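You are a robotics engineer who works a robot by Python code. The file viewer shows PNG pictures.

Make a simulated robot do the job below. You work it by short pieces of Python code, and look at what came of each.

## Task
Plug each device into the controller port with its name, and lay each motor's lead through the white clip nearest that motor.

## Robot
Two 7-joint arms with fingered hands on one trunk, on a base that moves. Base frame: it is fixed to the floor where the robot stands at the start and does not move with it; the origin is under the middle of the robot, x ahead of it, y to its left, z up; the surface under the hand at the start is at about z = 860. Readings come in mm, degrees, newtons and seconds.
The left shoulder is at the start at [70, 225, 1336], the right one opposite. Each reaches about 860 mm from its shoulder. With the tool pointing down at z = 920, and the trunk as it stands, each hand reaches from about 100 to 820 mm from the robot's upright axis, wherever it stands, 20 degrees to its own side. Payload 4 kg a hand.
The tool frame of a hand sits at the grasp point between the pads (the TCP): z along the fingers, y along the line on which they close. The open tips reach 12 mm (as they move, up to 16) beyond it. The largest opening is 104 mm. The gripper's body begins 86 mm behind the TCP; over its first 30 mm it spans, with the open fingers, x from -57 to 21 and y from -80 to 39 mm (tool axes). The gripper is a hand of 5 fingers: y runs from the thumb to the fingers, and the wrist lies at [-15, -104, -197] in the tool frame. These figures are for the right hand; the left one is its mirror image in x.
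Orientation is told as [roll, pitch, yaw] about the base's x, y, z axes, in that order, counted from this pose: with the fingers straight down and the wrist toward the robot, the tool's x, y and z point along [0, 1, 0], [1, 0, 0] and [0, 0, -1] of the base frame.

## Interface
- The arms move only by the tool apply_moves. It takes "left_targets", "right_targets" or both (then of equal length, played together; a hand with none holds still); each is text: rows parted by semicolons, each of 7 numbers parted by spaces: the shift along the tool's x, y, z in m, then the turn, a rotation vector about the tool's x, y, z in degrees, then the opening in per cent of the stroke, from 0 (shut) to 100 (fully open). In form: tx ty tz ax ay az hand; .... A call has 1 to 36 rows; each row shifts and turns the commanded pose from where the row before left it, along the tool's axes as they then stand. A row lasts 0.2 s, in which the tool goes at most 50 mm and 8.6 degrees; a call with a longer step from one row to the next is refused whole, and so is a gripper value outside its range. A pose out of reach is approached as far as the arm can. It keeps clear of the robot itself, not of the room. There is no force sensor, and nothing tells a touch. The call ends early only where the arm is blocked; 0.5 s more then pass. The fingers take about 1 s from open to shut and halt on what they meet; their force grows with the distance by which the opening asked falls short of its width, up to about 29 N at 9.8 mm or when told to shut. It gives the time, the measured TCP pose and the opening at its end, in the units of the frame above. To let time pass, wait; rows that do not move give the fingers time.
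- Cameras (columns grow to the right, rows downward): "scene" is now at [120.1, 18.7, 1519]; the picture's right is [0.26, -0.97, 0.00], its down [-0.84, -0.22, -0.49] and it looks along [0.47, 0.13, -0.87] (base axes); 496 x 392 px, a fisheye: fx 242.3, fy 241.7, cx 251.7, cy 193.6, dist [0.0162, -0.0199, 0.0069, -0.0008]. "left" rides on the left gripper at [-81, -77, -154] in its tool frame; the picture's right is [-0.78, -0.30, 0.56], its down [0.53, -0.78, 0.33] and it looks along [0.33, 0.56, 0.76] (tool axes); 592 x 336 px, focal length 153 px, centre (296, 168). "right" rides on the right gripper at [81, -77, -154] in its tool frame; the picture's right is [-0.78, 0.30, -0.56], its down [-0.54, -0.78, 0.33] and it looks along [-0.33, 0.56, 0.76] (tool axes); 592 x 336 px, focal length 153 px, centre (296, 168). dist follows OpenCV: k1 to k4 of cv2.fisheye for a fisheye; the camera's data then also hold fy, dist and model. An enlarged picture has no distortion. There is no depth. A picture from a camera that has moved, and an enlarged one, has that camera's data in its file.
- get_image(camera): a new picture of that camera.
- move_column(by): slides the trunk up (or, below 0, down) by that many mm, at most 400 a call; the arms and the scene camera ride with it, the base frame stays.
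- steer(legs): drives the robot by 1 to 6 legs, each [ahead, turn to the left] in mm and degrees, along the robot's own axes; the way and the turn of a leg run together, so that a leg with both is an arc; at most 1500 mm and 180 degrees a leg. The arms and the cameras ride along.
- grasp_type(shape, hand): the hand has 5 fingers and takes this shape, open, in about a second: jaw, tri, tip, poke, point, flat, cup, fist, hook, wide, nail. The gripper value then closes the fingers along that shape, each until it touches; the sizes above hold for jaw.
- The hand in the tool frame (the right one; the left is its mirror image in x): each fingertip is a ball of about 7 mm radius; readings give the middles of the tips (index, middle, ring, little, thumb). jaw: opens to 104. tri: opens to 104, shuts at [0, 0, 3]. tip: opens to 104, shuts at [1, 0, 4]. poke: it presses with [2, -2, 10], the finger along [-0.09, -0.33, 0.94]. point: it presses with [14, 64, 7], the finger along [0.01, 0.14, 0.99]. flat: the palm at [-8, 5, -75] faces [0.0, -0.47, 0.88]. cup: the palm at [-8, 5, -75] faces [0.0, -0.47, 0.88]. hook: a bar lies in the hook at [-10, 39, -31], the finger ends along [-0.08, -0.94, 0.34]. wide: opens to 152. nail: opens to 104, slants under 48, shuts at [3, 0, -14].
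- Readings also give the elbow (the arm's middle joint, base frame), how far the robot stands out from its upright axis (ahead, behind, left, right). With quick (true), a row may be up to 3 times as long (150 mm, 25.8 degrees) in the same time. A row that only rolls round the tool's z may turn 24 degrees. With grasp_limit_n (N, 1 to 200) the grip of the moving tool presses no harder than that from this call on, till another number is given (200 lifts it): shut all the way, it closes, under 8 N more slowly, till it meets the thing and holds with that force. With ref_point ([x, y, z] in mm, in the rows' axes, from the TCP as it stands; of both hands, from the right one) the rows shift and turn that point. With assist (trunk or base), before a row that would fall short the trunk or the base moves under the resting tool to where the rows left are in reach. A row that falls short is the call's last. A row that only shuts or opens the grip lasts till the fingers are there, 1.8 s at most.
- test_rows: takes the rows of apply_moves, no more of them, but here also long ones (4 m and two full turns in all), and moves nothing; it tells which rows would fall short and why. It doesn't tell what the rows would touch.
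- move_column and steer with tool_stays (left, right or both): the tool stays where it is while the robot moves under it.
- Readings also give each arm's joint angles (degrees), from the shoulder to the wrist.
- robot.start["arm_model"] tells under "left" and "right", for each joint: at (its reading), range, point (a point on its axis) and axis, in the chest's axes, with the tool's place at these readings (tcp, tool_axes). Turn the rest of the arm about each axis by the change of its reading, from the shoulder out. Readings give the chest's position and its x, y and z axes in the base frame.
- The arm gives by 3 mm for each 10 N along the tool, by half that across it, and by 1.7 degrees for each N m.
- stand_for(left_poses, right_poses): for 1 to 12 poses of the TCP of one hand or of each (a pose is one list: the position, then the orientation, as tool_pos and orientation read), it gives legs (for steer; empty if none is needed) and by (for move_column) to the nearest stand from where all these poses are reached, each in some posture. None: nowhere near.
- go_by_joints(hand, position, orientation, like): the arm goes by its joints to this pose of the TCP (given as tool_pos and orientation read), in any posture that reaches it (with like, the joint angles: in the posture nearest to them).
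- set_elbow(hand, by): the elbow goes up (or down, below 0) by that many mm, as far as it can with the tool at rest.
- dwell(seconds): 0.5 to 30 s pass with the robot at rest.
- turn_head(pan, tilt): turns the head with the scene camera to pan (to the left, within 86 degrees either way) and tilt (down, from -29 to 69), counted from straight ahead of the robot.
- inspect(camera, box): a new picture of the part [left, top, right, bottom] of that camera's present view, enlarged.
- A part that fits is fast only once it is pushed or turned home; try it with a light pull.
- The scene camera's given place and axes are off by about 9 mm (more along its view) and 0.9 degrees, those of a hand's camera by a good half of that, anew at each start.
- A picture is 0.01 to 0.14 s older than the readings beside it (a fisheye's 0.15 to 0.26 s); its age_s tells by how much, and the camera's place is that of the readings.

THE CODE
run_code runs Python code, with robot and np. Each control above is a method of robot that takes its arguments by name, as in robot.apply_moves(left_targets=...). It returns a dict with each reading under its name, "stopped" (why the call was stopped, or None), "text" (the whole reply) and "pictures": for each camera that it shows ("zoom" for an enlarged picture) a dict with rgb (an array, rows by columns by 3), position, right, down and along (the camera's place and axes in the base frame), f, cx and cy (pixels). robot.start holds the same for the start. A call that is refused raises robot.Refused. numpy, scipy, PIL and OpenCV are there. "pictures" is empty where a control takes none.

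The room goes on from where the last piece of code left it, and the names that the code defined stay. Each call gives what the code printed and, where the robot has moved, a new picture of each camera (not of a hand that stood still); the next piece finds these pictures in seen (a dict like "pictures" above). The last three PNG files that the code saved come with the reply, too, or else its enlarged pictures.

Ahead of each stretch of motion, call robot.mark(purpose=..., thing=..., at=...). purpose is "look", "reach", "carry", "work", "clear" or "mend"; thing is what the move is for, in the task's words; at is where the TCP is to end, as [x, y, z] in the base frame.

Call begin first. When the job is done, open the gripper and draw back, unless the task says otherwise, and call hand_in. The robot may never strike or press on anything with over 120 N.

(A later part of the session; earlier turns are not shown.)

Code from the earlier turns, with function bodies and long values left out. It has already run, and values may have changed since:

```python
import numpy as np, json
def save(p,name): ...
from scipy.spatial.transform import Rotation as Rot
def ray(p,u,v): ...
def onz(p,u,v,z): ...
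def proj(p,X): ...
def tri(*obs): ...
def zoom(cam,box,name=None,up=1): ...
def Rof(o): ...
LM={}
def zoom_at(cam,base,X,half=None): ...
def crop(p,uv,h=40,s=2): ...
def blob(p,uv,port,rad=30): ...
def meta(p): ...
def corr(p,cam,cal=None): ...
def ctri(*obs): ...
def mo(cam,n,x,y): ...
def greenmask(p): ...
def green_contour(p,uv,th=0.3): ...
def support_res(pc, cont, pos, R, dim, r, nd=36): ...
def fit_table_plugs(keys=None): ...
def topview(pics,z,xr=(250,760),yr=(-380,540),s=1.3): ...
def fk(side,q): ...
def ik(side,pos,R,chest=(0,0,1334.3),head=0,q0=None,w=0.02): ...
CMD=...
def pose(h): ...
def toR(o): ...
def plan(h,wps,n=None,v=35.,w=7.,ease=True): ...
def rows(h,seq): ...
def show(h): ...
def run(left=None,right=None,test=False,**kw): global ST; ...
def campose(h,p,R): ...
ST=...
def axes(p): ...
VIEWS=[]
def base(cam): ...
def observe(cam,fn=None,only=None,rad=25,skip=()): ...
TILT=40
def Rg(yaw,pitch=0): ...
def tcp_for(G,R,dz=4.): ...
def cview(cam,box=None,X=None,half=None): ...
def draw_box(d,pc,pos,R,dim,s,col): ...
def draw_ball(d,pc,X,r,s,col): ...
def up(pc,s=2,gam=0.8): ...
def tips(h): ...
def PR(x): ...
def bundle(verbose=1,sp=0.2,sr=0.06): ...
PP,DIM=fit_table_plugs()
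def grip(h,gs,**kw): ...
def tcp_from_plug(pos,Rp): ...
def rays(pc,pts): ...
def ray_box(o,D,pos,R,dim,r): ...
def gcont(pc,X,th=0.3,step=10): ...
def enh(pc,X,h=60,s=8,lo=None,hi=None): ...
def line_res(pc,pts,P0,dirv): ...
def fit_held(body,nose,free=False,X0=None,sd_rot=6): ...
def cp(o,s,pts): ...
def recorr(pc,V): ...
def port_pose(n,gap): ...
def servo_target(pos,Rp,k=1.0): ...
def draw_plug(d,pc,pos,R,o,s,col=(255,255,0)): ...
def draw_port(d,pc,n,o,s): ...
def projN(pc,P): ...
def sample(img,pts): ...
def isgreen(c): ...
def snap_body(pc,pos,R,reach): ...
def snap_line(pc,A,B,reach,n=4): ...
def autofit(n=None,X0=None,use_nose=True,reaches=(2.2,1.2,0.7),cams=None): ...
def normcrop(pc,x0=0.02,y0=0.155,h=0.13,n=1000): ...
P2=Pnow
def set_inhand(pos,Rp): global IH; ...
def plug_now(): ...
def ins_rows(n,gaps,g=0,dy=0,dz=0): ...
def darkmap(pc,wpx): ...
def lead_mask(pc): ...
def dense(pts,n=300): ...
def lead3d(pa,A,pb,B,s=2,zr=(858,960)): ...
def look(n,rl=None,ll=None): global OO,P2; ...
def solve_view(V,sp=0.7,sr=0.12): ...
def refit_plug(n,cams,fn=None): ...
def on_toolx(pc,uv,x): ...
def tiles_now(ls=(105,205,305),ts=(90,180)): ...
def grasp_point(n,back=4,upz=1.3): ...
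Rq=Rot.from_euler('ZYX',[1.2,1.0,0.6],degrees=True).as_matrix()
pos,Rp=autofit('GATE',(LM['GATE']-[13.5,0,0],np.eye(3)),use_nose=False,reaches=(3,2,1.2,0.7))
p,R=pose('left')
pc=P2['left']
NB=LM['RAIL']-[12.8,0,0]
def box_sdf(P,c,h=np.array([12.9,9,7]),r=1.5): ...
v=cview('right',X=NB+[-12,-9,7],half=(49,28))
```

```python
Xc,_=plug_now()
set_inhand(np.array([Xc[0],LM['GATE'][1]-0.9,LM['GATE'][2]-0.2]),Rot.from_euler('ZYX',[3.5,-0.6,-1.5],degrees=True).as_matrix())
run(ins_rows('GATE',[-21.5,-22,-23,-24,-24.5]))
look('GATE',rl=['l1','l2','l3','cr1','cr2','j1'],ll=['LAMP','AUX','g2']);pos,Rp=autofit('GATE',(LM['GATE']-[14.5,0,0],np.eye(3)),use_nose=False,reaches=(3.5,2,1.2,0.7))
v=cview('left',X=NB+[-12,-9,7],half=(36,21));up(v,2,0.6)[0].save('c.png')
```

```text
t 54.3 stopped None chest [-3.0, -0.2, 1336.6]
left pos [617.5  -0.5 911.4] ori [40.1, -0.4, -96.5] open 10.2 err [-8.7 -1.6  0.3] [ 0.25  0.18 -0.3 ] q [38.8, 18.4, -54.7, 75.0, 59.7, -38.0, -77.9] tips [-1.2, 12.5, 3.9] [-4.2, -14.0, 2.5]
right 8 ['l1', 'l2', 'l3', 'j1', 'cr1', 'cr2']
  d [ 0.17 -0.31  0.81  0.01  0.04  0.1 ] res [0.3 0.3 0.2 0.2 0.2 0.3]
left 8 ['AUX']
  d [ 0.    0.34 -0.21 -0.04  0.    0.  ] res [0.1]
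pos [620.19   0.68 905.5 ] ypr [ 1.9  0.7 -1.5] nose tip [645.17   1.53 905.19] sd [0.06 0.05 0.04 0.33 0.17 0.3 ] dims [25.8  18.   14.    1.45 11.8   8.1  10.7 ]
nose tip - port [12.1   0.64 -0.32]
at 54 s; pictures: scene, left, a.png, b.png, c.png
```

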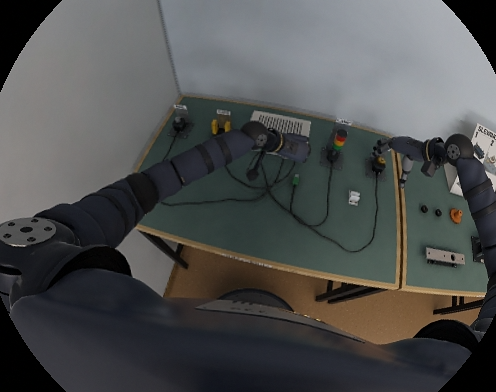

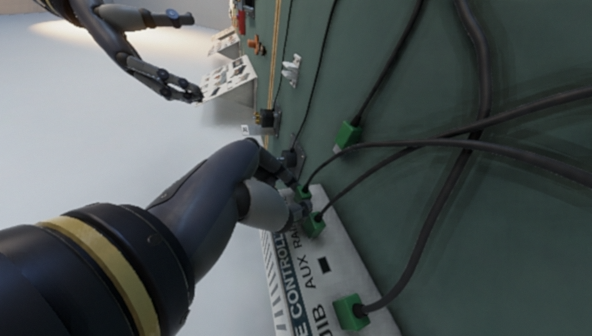

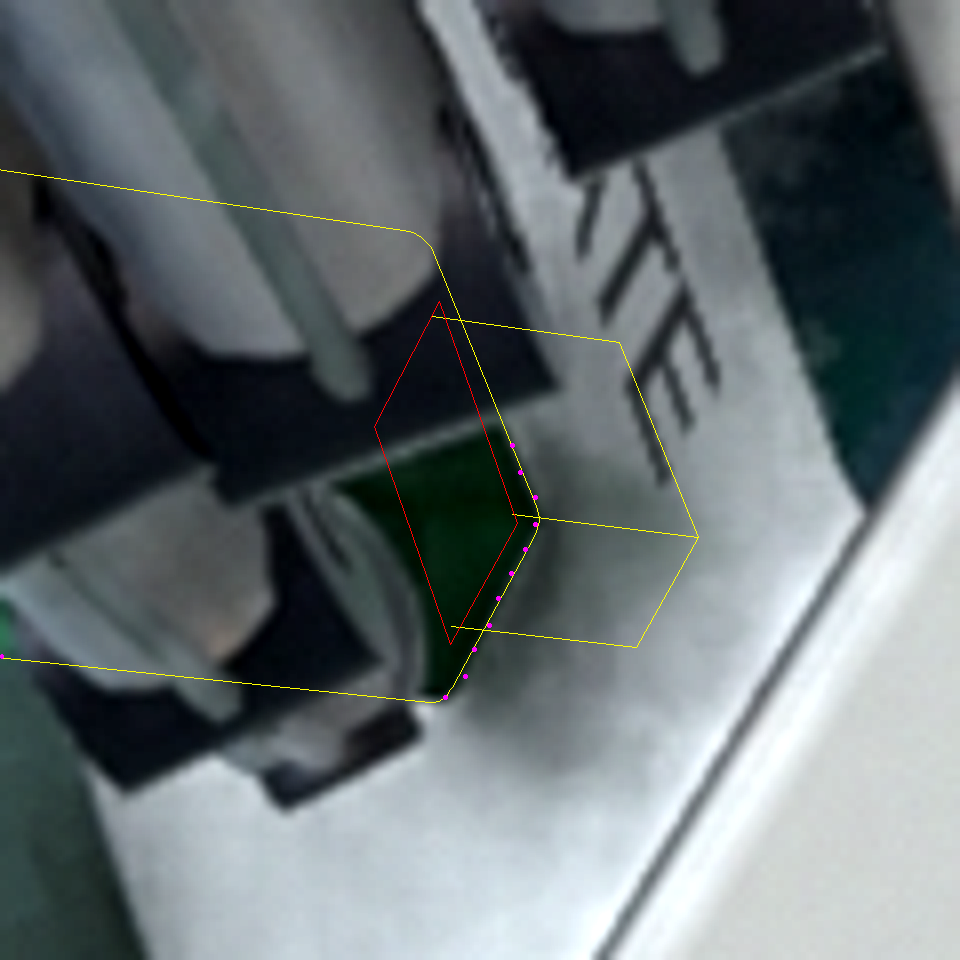

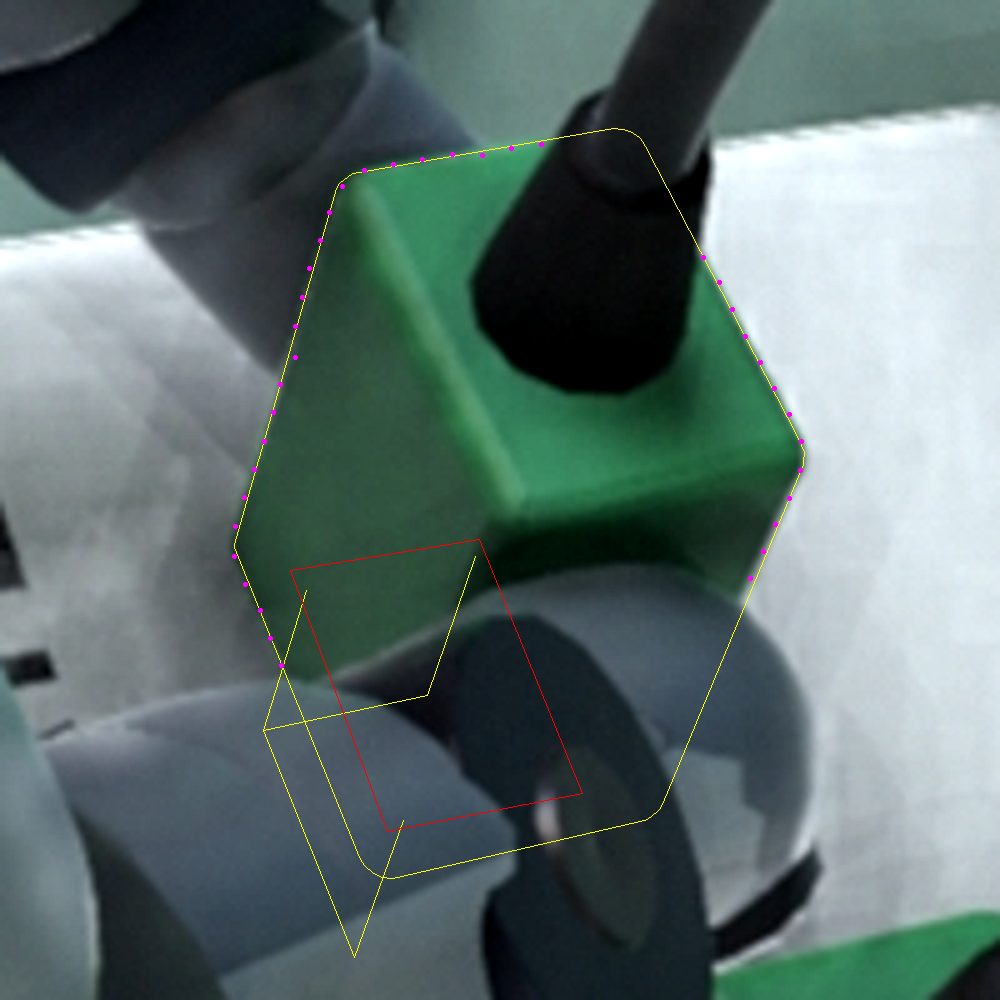

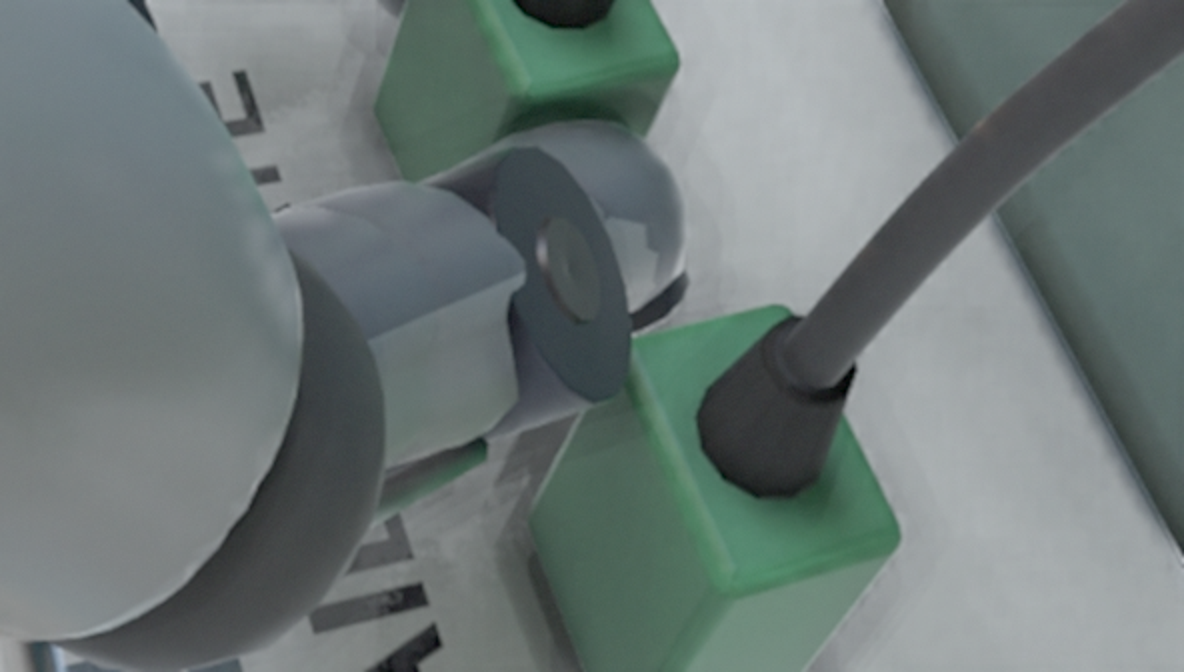

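```python
run(ins_rows('GATE',[-20,-16,-13,-11.3],dz=0.0))
look('GATE',rl=['l1','l2','l3','cr1','cr2','j1'],ll=['LAMP','AUX','g2']);pos,Rp=autofit('GATE',(LM['GATE']-[13.5,0,0],np.eye(3)),use_nose=False,reaches=(3,2,1.2,0.7))
V3=cview('scene',box=[245,140,335,230]);up(V3)[0].save('c.png')
for P in [[537,-15,872],[597,144,910],[625,144,910]]:
    print(ik('right',P,Rof([-40,0,90]),q0=ST['right_joint angles']))
print(ik('left',[545,400,1030],Rof([0,0,-45]),q0=ST['left_joint angles']))
```

```text
t 55.4 stopped None chest [0.6, -0.1, 1336.2]
left pos [614.8   1.4 911.3] ori [40.5, -0.4, -96.2] open 9.3 err [1.8 0.3 0.2] [ 0.2  -0.22  0.  ] q [37.8, 19.4, -54.5, 77.4, 57.8, -37.6, -76.2] tips [-1.2, 12.5, 3.9] [-2.5, -14.5, 3.2]
right 8 ['l1', 'l2', 'l3', 'j1', 'cr1', 'cr2']
  d [ 0.98 -0.01  1.04 -0.03  0.14  0.05] res [0.4 0.3 0.4 0.2 0.3 0.4]
left 8 ['AUX']
  d [-0.12  0.5  -0.28 -0.05 -0.01  0.01] res [0.1]
pos [620.08   0.84 905.77] ypr [ 1.2  0.6 -0.6] nose tip [645.07   1.37 905.52] sd [0.06 0.04 0.03 0.34 0.19 0.3 ] dims [25.8  18.   14.    1.45 11.8   8.1  10.7 ]
nose tip - port [12.    0.49  0.01]
(array([ 29.,  26., -60.,  92.,  34., -33., -49.]), 0.0, array([ 224., -356., 1073.]))
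(array([ 49.,   3., -77.,  67.,  31., -33., -32.]), 0.0, array([ 323., -223., 1122.]))
(array([ 52.,   0., -78.,  59.,  38., -29., -38.]), 0.0, array([ 334., -208., 1136.]))
(array([ 28.,  56., -17.,  85.,  82., -73., -41.]), 0.0, array([ 175.,  496., 1177.]))
at 55 s; pictures: scene, right, a.png, b.png, c.png
```

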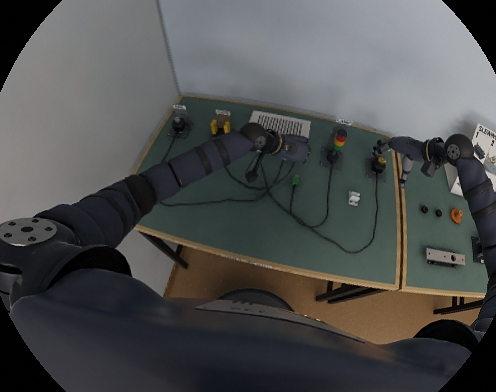

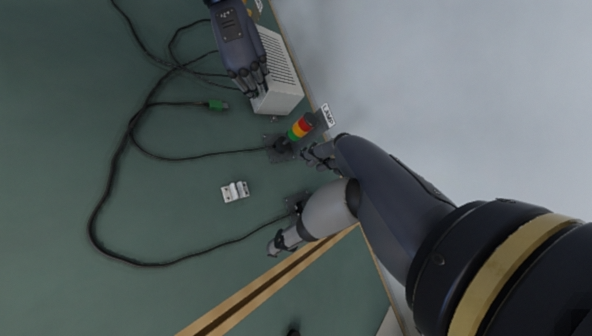

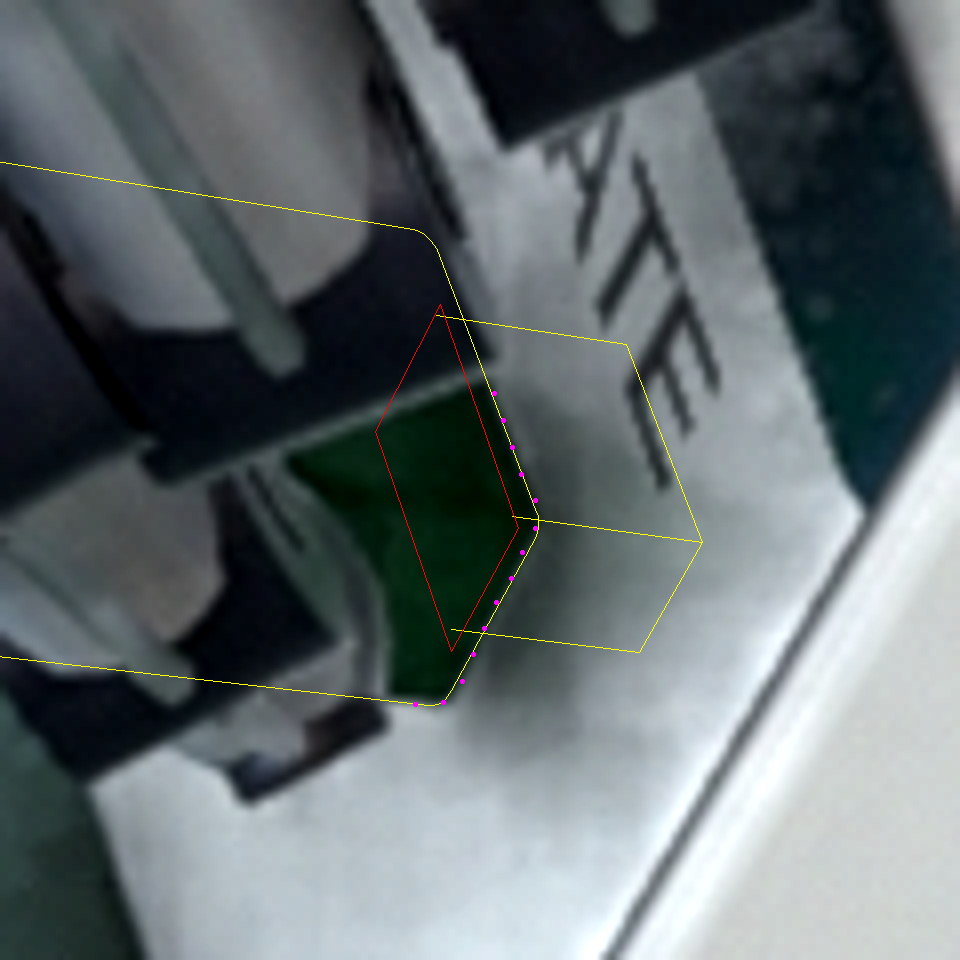

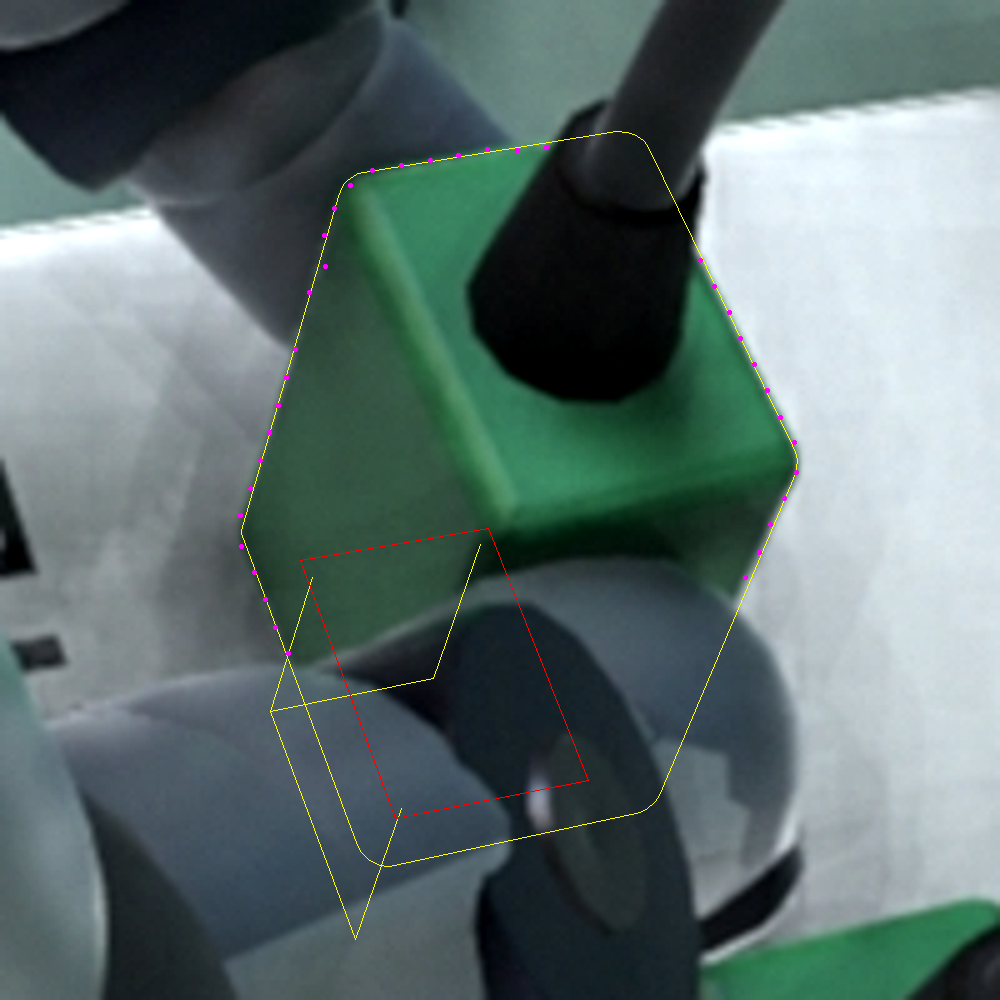

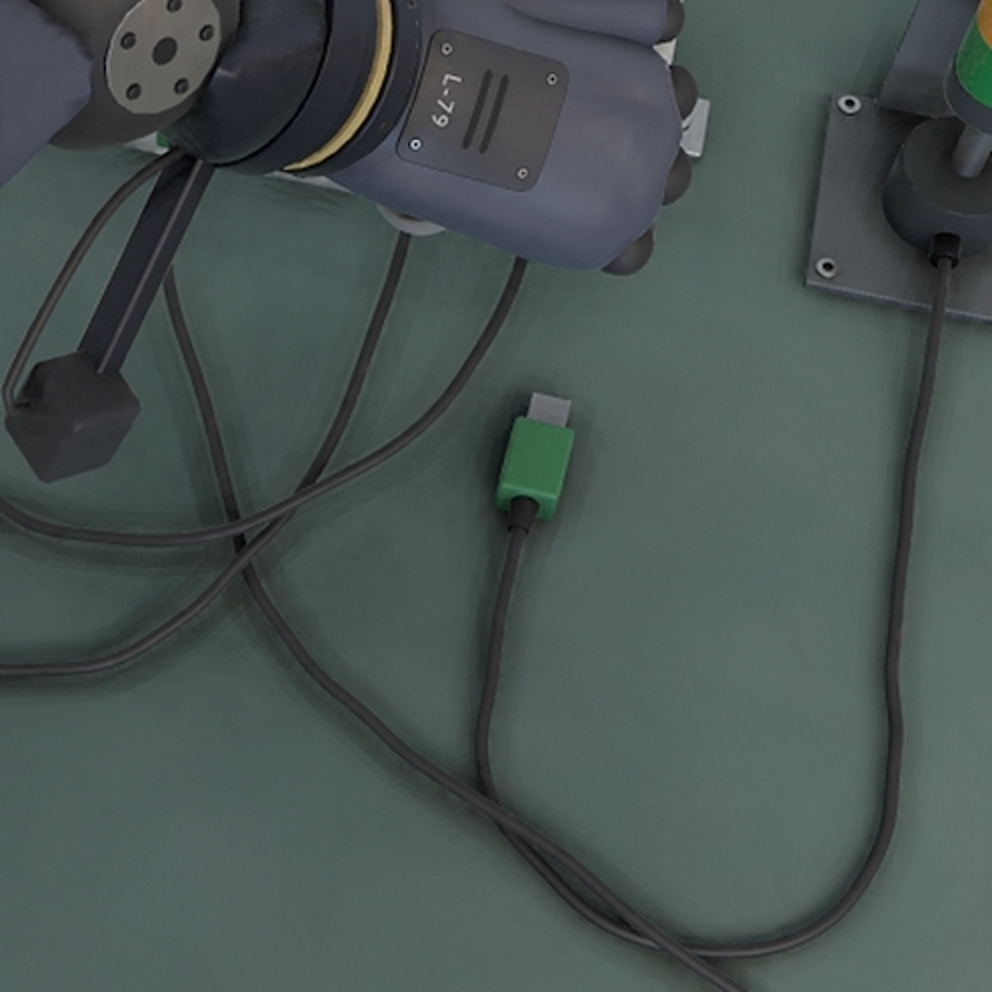

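```python
USED=['JIB','RAIL','GATE']
robot.mark(purpose='clear',thing='GATE plug',at=[545,400,1030])
p,R,_=CMD['left'];p=p+[1.3,-1,0]
run([(p,R,0),(p,R,19)])
L=plan('left',[(p+[-7,-0.5,11],None,19),(p+[-24,2,40],None,19),([560,130,1000],[25,0,-80],45),([545,400,1030],[0,0,-45],60)],v=36,w=6)
L=plan('left',[(p+[-7,-0.5,11],None,19),(p+[-16,0,26],None,19)],n=3,ease=False)
sv=list(CMD['left']);CMD['left']=[L[-1][0],L[-1][1],19]
L+=plan('left',[([570,70,985],[32,0,-88],35),([545,400,1030],[0,0,-45],60)],v=38,w=6)
CMD['left']=sv;print(len(L));run(L,test=True)
run(L)
robot.mark(purpose='reach',thing='LAMP plug',at=[536,-15,872])
ST=robot.grasp_type(shape='tip',hand='right')
observe('left','a.png',rad=20,skip=('JIB','RAIL','GATE'))
up(cview('scene',X=LM['AUX']-[30,0,0]))[0].save('c.png')
```

```text
t 56.8 stopped None chest [0.0, -0.9, 1336.3]
left pos [614.8  -0.9 912.4] ori [40.5, -0.4, -96.2] open 19.6 err [ 0.5 -1.   1.3] [ 0.2  -0.22  0.  ] q [37.9, 19.2, -54.5, 77.3, 57.5, -37.7, -75.9] tips [-1.4, 16.9, 4.1] [-2.2, -17.6, 2.2]
19
every row is in reach
left fingertips at the last pose, as now bent (base frame): [[556.0, 387.0, 1025.0], [549.0, 409.0, 1088.0], [559.0, 421.0, 1095.0], [566.0, 431.0, 1100.0], [531.0, 411.0, 1028.0]]
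t 61.1 stopped None chest [3.8, -7.5, 1335.2]
left pos [ 548.7  391.6 1029. ] ori [0.1, 0.0, -45.1] open 63.8 err [ 3.7 -8.4 -1. ] [ 0.07 -0.07 -0.1 ] q [30.0, 59.5, -23.0, 85.2, 86.3, -68.3, -40.7] tips [-0.2, 37.3, 3.4] [0.5, -38.4, 3.0]
left 8 ['LAMP', 'AUX', 'r2', 'r3', 'g1', 'g2', 'l1', 'l2', 'j3', 'cl1', 'cl2', 'cl3']
at 62 s; pictures: scene, right, left, a.png, c.png
```

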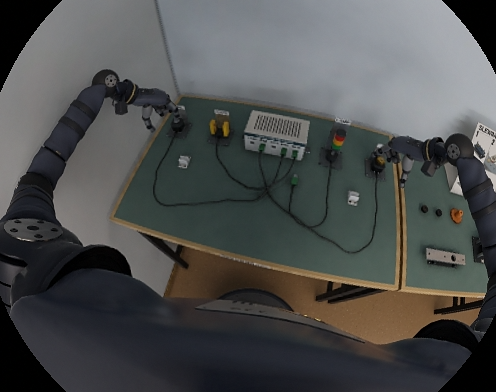

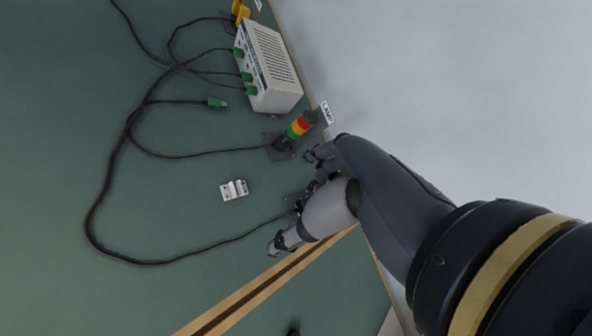

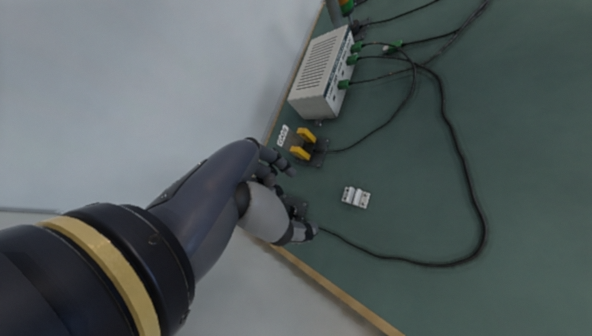

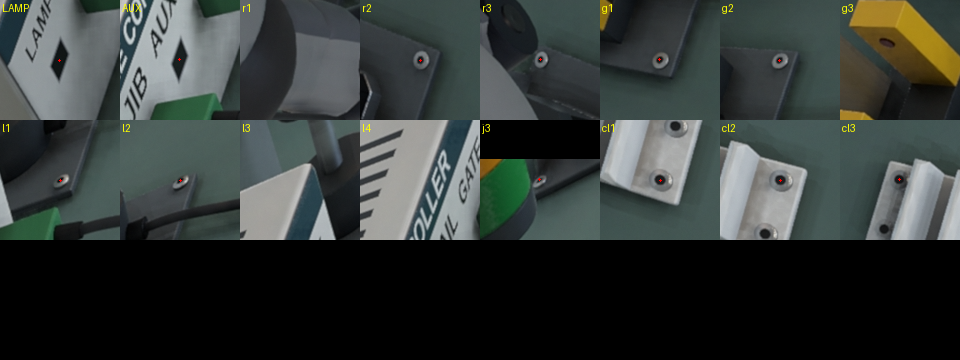

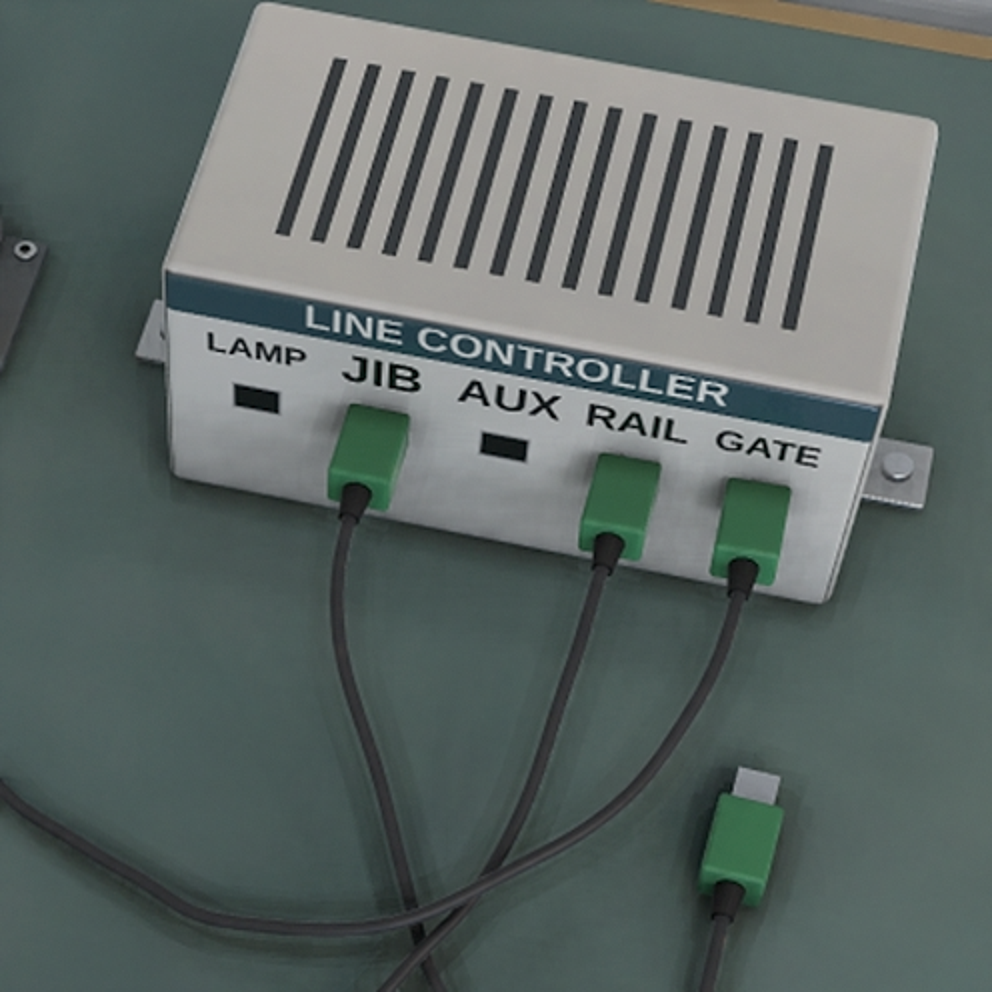

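```python
print(ST['text'])
show('left');show('right')
V=VIEWS[-1];V['obs'].pop('j3');solve_view(V)
V=observe('right',rad=20,only=['AUX','LAMP','l1','l2','l3','j1','j3','cr1','cr2','g2']);solve_view(V)
V=observe('scene',rad=20,only=['AUX','LAMP','l1','l2','j1','j2','cr1','g2','g1','cl1']);solve_view(V)
```

```text
time: 62.0
left_tool_pos: [548.2, 393.7, 1029.7]
left_orientation: [0.2, 0.2, -44.9]
left_opening: 63.6
left_shape: tip
left_fingertips: [[-0.2, 37.3, 3.4], [8.5, -3.8, -47.5], [24.7, -7.6, -55.4], [36.8, -7.7, -62.3], [0.5, -38.4, 3.0]]
left_joint angles: [30.1, 59.4, -23.2, 85.2, 86.1, -68.2, -40.6]
left_elbow: [173.0, 508.2, 1194.7]
right_tool_pos: [546.9, -259.6, 1027.6]
right_orientation: [0.4, 0.0, 45.2]
right_opening: 99.2
right_shape: tip
right_fingertips: [[-0.1, 58.4, 3.1], [-9.0, -3.5, -41.8], [-25.4, -7.2, -51.9], [-36.1, -9.5, -54.0], [-0.6, -59.2, 1.8]]
right_joint angles: [39.5, 54.3, -40.7, 100.1, 73.3, -62.9, -15.1]
right_elbow: [213.2, -484.8, 1190.8]
trunk travel left (down, up): [-831.0, 109.0]
robot x, y, heading: [1.1, -2.5, -0.1]
stands out: [609.0, 270.0, 570.0, 571.0]
chest position: [3.8, -7.5, 1335.5]
chest axes: [[1.0, 0.0, -0.003], [0.0, 1.0, 0.0054], [0.003, -0.0054, 1.0]]
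head pan, tilt: [14.8, 60.6]
left pos [ 548.2  393.7 1029.7] ori [0.2, 0.2, -44.9] open 63.6 err [ 3.2 -6.3 -0.3] [0.28 0.   0.1 ] q [30.1, 59.4, -23.2, 85.2, 86.1, -68.2, -40.6] tips [-0.2, 37.3, 3.4] [0.5, -38.4, 3.0]
right pos [ 546.9 -259.6 1027.6] ori [0.4, 0.0, 45.2] open 99.2 err [ 1.9 -4.6 -2.4] [0.28 0.28 0.2 ] q [39.5, 54.3, -40.7, 100.1, 73.3, -62.9, -15.1] tips [-0.1, 58.4, 3.1] [-0.6, -59.2, 1.8]
  d [-0.   -1.53  0.15 -0.    0.02  0.12] res [0.7 0.5 0.5 0.4 0.8 0.1 0.7 1.2 0.2 0.  0.1]
right 8 ['LAMP', 'AUX', 'g2', 'l1', 'l2', 'l3', 'j1', 'cr1', 'cr2']
  d [ 2.02 -1.06  0.31  0.04  0.18  0.02] res [0.3 0.3 0.6 0.2 0.2 0.5 0.5 0.6 0.4]
scene 8 ['LAMP', 'AUX', 'g1', 'g2', 'l1', 'l2', 'j1', 'j2', 'cl1', 'cr1']
  d [ 0.03 -0.09  0.01 -0.01  0.01  0.01] res [0.4 0.6 0.6 1.2 0.3 1.  0.4 0.6 1.2 0.7]
at 62 s; pictures: 543_zoom.png, 544_zoom.png, 545_zoom.png
```

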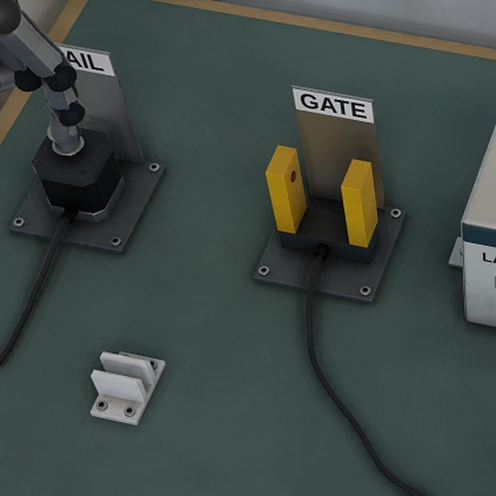

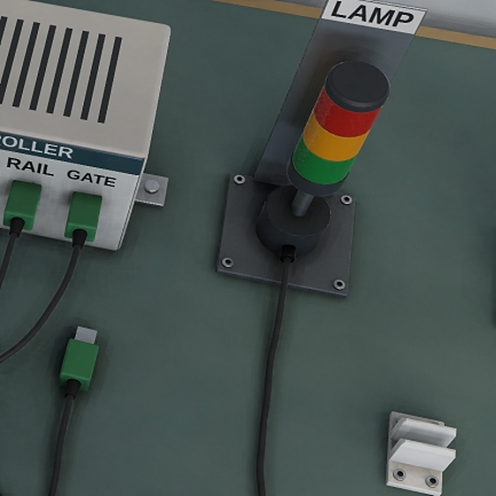

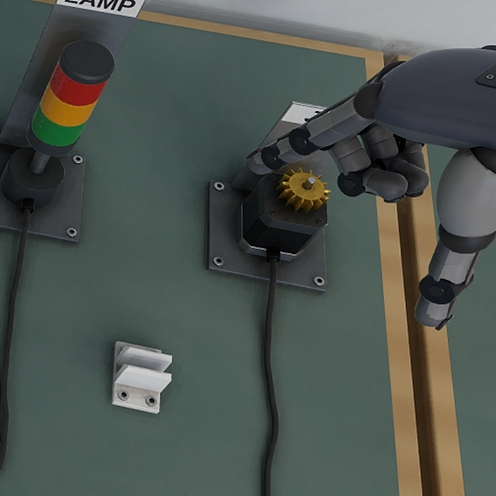

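```python
HAND='right';OBSV='left'
def Rg(yaw,pitch=0): return Rot.from_euler('ZY',[yaw,pitch],degrees=True).as_matrix()@Rof([-TILT,0,90])
G=grasp_point('LAMP',back=3.5);R=Rg(PP['LAMP'][3]);OFF=np.array([2,-4.5,-0.5])
robot.mark(purpose='reach',thing='LAMP plug',at=[round(float(x)) for x in tcp_for(G,R)])
Rr=plan('right',[([522,-110,975],[-24,0,72],55),(tcp_for(G+[-16,-10,58],R)-OFF,R,32),(tcp_for(G+[-7,-2,26],R)-OFF,R,28)],v=30,w=6)
print(len(Rr));run(right=Rr,test=True)
run(right=Rr)
V=observe('right','c.png',rad=25,skip=('JIB','RAIL','GATE'));solve_view(V);VR=V
for cam,fn in (('right','a.png'),('left','b.png')):
    pc=cview(cam,X=G+[0,0,14],half=(60,36) if cam=='right' else None);im,d=up(pc)
    for t in tips('right'): draw_ball(d,pc,t,7,2,(255,0,0))
    draw_plug(d,pc,*PR(PP['LAMP']),np.zeros(2),2)
    im.save(fn)
```

```text
15
every row is in reach
right fingertips at the last pose, as now bent (base frame): [[531.0, 46.0, 896.0], [507.0, -16.0, 936.0], [512.0, -19.0, 954.0], [518.0, -21.0, 964.0], [526.0, -71.0, 897.0]]
t 66.2 stopped None chest [3.3, -7.5, 1335.3]
right pos [526.9 -12.9 899.5] ori [-39.8, -0.3, 87.5] open 30.4 err [-0.1 -0.5  1.1] [ 0.31  0.19 -0.2 ] q [31.6, 28.1, -64.3, 98.3, 25.2, -37.8, -35.2] tips [0.2, 21.6, 4.7] [0.1, -22.1, 2.9]
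right 8 ['g1', 'l1', 'l2', 'l3', 'l4', 'cl3']
  d [ 1.07 -0.12  0.57  0.02  0.24  0.2 ] res [13.6  0.5  1.5  0.8  1.1  7.9]
at 66 s; pictures: scene, right, c.png, a.png, b.png
```

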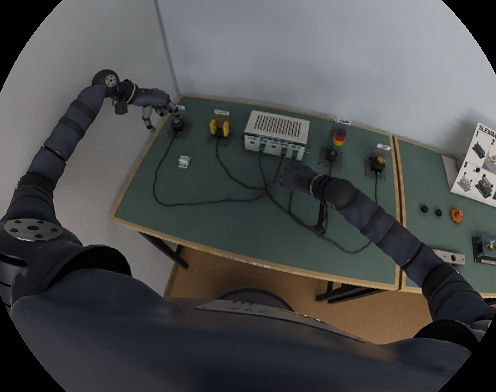

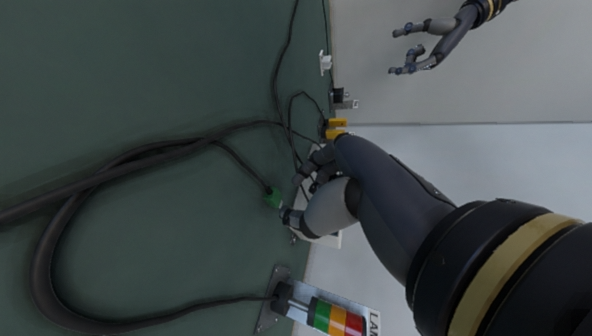

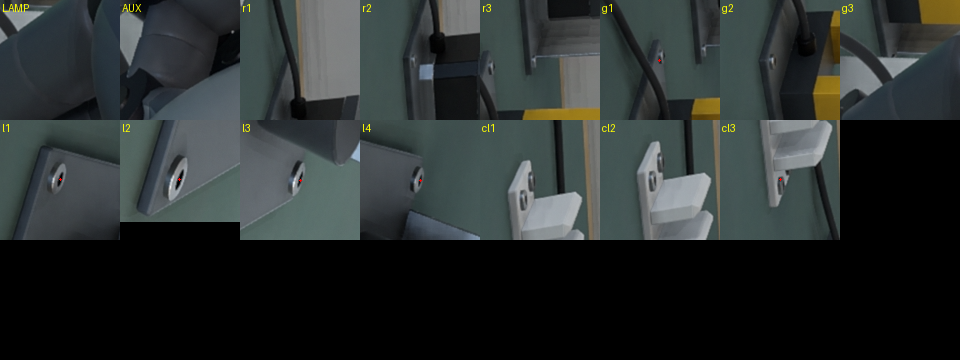

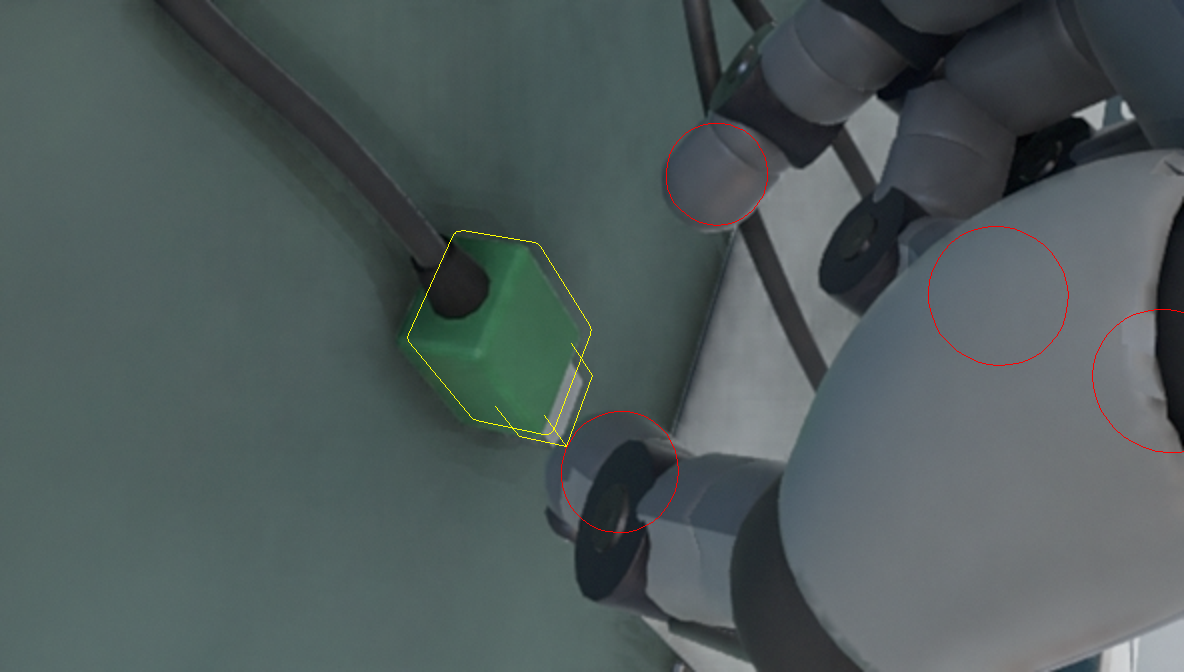

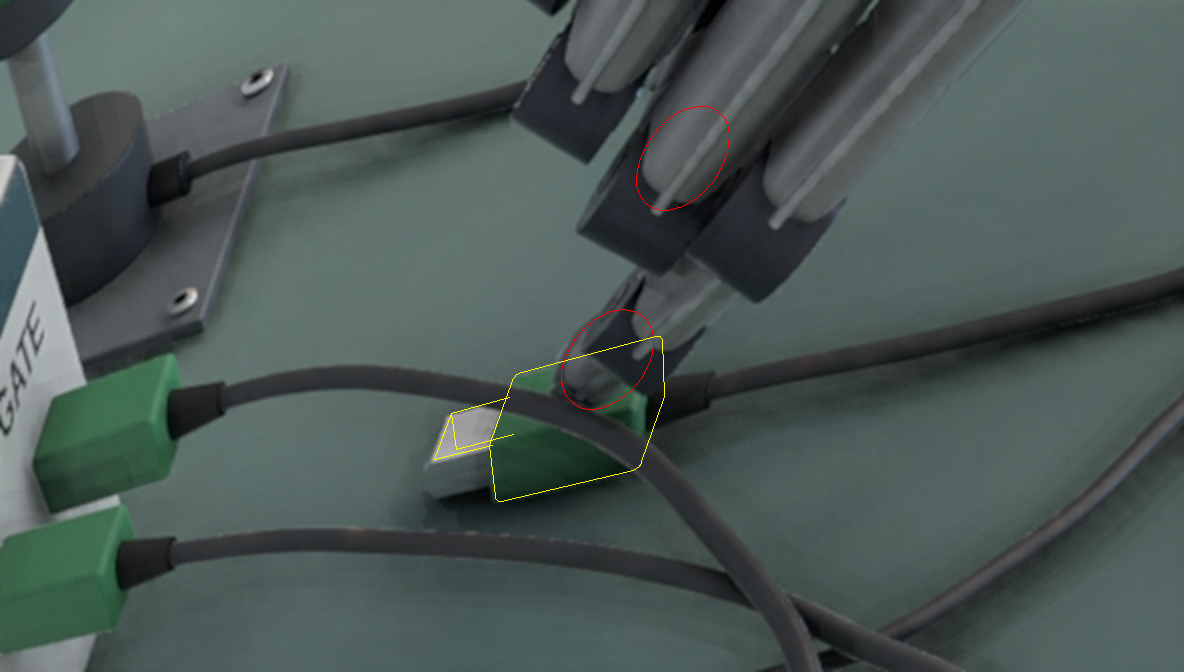

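```python
T=tcp_for(G,R)+[0,0.3,-0.5]
run(right=plan('right',[(T+[-2.5,0,12],R,28),(T,R,28)],n=5))
for cam,fn in (('right','a.png'),('left','b.png')):
    pc=cview(cam,X=G);im,d=up(pc)
    for t in tips('right'): draw_ball(d,pc,t,7,2,(255,0,0))
    draw_plug(d,pc,*PR(PP['LAMP']),np.zeros(2),2)
    im.save(fn)
```

```text
t 67.7 stopped None chest [3.3, -7.5, 1335.3]
right pos [536.4 -14.3 872. ] ori [-39.8, -0.3, 87.5] open 30.5 err [0.4 0.3 0.6] [ 0.31  0.19 -0.2 ] q [31.2, 26.9, -65.4, 92.5, 25.7, -32.9, -36.9] tips [0.2, 21.6, 4.7] [0.1, -22.1, 2.9]
at 68 s; pictures: scene, right, a.png, b.png
```

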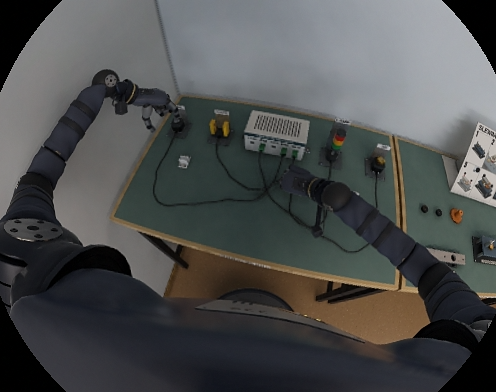

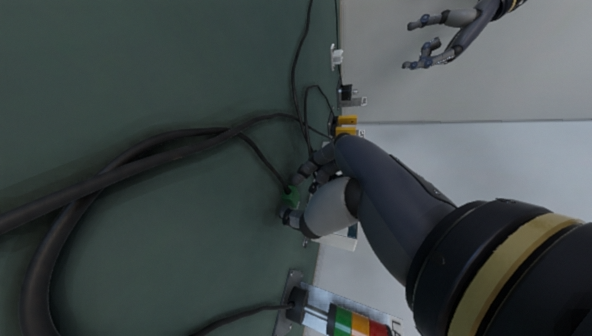

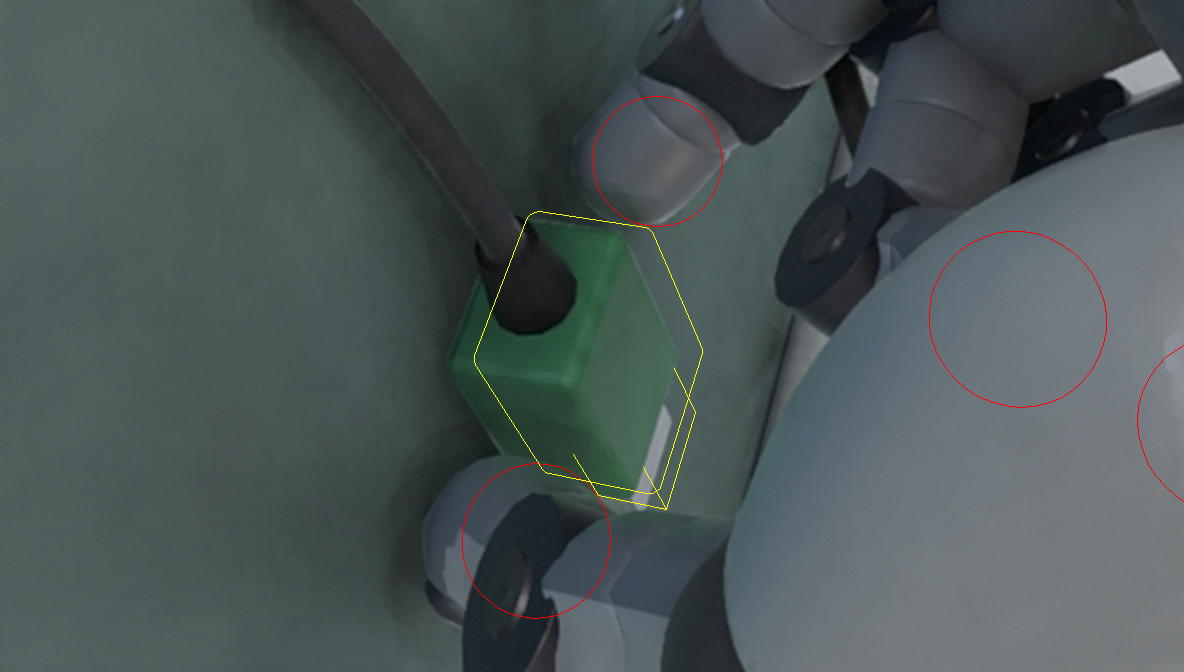

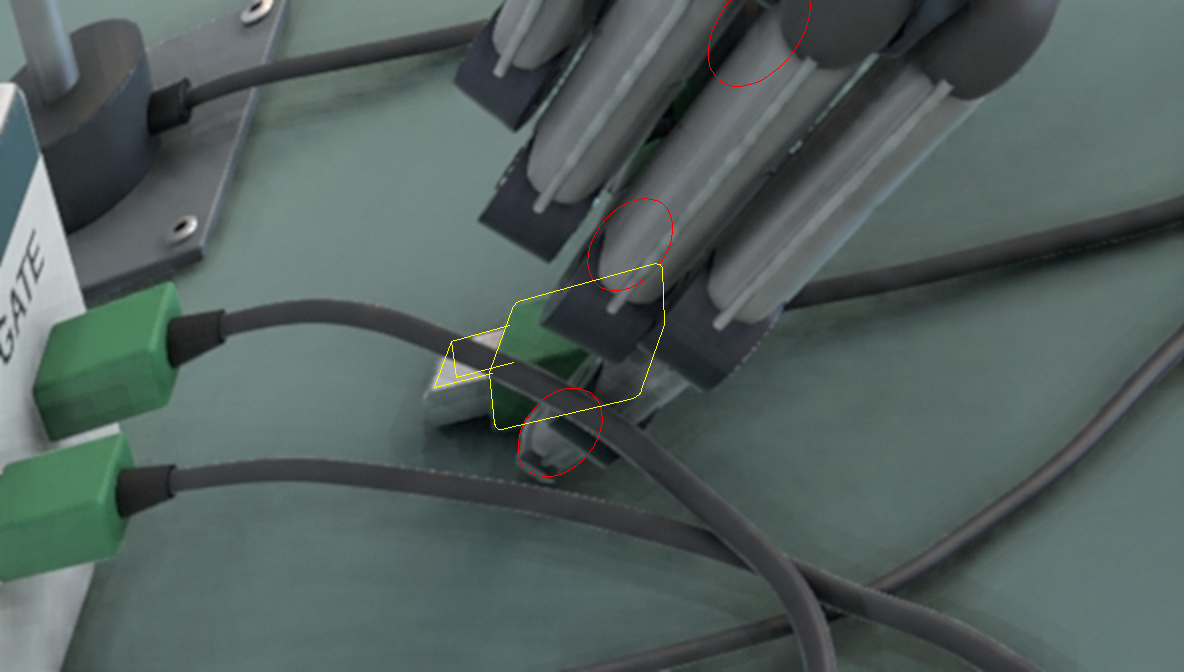

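```python
for k in ('g1','cl3'): VR['obs'].pop(k)
VIEWS.append(VR)
V=observe('right',rad=40,only=['l1','l2','l3','l4']);
V=observe('left',rad=20,only=['LAMP','AUX','r2','r3','g1','g2','l1','cl1','cl2','cl3'])
LM0={k:v.copy() for k,v in LM.items()}
bundle(1,sp=0.6,sr=0.1)
print('shift',LM['LAMP']-LM0['LAMP'])
def set_inhand(pos,Rp):
    global IH
    p,R,_=CMD[HAND];IH=(R.T@(pos-p),R.T@Rp)
def plug_now():
    p,R,_=CMD[HAND];return p+R@IH[0],R@IH[1]
grip('right',[0],grasp_limit_n=20)
set_inhand(PP['LAMP'][:3]+[-0.5,-0.5,-0.5],Rot.from_euler('ZYX',[PP['LAMP'][3]-1.5,0,-1.5],degrees=True).as_matrix())
T,R=tcp_from_plug(port_pose('LAMP',6),np.eye(3));print(T)
robot.mark(purpose='carry',thing='LAMP plug',at=[round(float(x)) for x in T])
p0=CMD['right'][0]
run(right=plan('right',[(p0+[-5,-4,25],None),(p0+[-2,2,60],None),([550,70,942],R),([570,140,928],R),(T+[-12,1,1],R),(T,R)],v=17,w=3))
up(cview('right',X=plug_now()[0]+[0,-15,0],half=(70,40)))[0].save('a.png')
up(cview('left',X=plug_now()[0]))[0].save('b.png')
```

```text
right 9 ['l1', 'l3', 'l4']
left 10 ['LAMP', 'AUX', 'r2', 'r3', 'g1', 'g2', 'l1', 'cl1', 'cl2', 'cl3']
scene [-3.27  2.34  4.63 -0.48  0.35  0.31] +- [1.42 1.64 1.45 0.15 0.13 0.13]
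left [-2.47 -0.4   2.28 -0.06  0.05 -0.14] +- [0.66 0.61 0.78 0.1  0.09 0.08]
right [ 1.    1.15  6.58 -0.47  0.29 -0.14] +- [0.66 0.66 0.85 0.09 0.1  0.09]
LAMP [633.14 144.22 905.13] [0.6  0.6  0.48]
GATE [633.41   0.26 905.12] [0.57 0.61 0.48]
g2 [639.22 238.15 866.19] [0.7  0.65 0.47]
cl2 [515.36 347.94 866.07] [0.75 0.67 0.54]
cr1 [ 516.2  -203.84  866.13] [0.66 0.68 0.53]
9 right 3 rms 1.06 worst l4 1.79 d [ 0.49 -0.05  0.62 -0.03  0.2   0.04]
10 left 10 rms 0.06 worst l1 0.13 d [ 0.1  -0.62  0.04  0.03  0.02  0.05]
shift [ 0.16821457 -0.41971044 -0.39675116]
t 68.8 stopped None chest [3.3, -7.5, 1335.3]
right pos [536.2 -14.4 872. ] ori [-39.8, -0.3, 87.5] open 14.9 err [0.2 0.2 0.6] [ 0.31  0.19 -0.2 ] q [31.2, 27.0, -65.4, 92.5, 25.7, -32.9, -36.9] tips [1.0, 13.2, 3.8] [0.3, -16.9, 3.4]
[596.51544324 144.77710821 909.50947138]
t 74.0 stopped None chest [3.3, -7.5, 1335.3]
right pos [596.9 144.6 908.6] ori [-39.9, -2.0, 91.2] open 12.2 err [ 0.4 -0.2 -0.9] [ 0.5   0.15 -0.3 ] q [44.4, 1.6, -69.0, 66.5, 32.2, -32.8, -41.5] tips [1.6, 11.7, 3.6] [0.6, -15.2, 3.5]
at 74 s; pictures: scene, right, a.png, b.png
```

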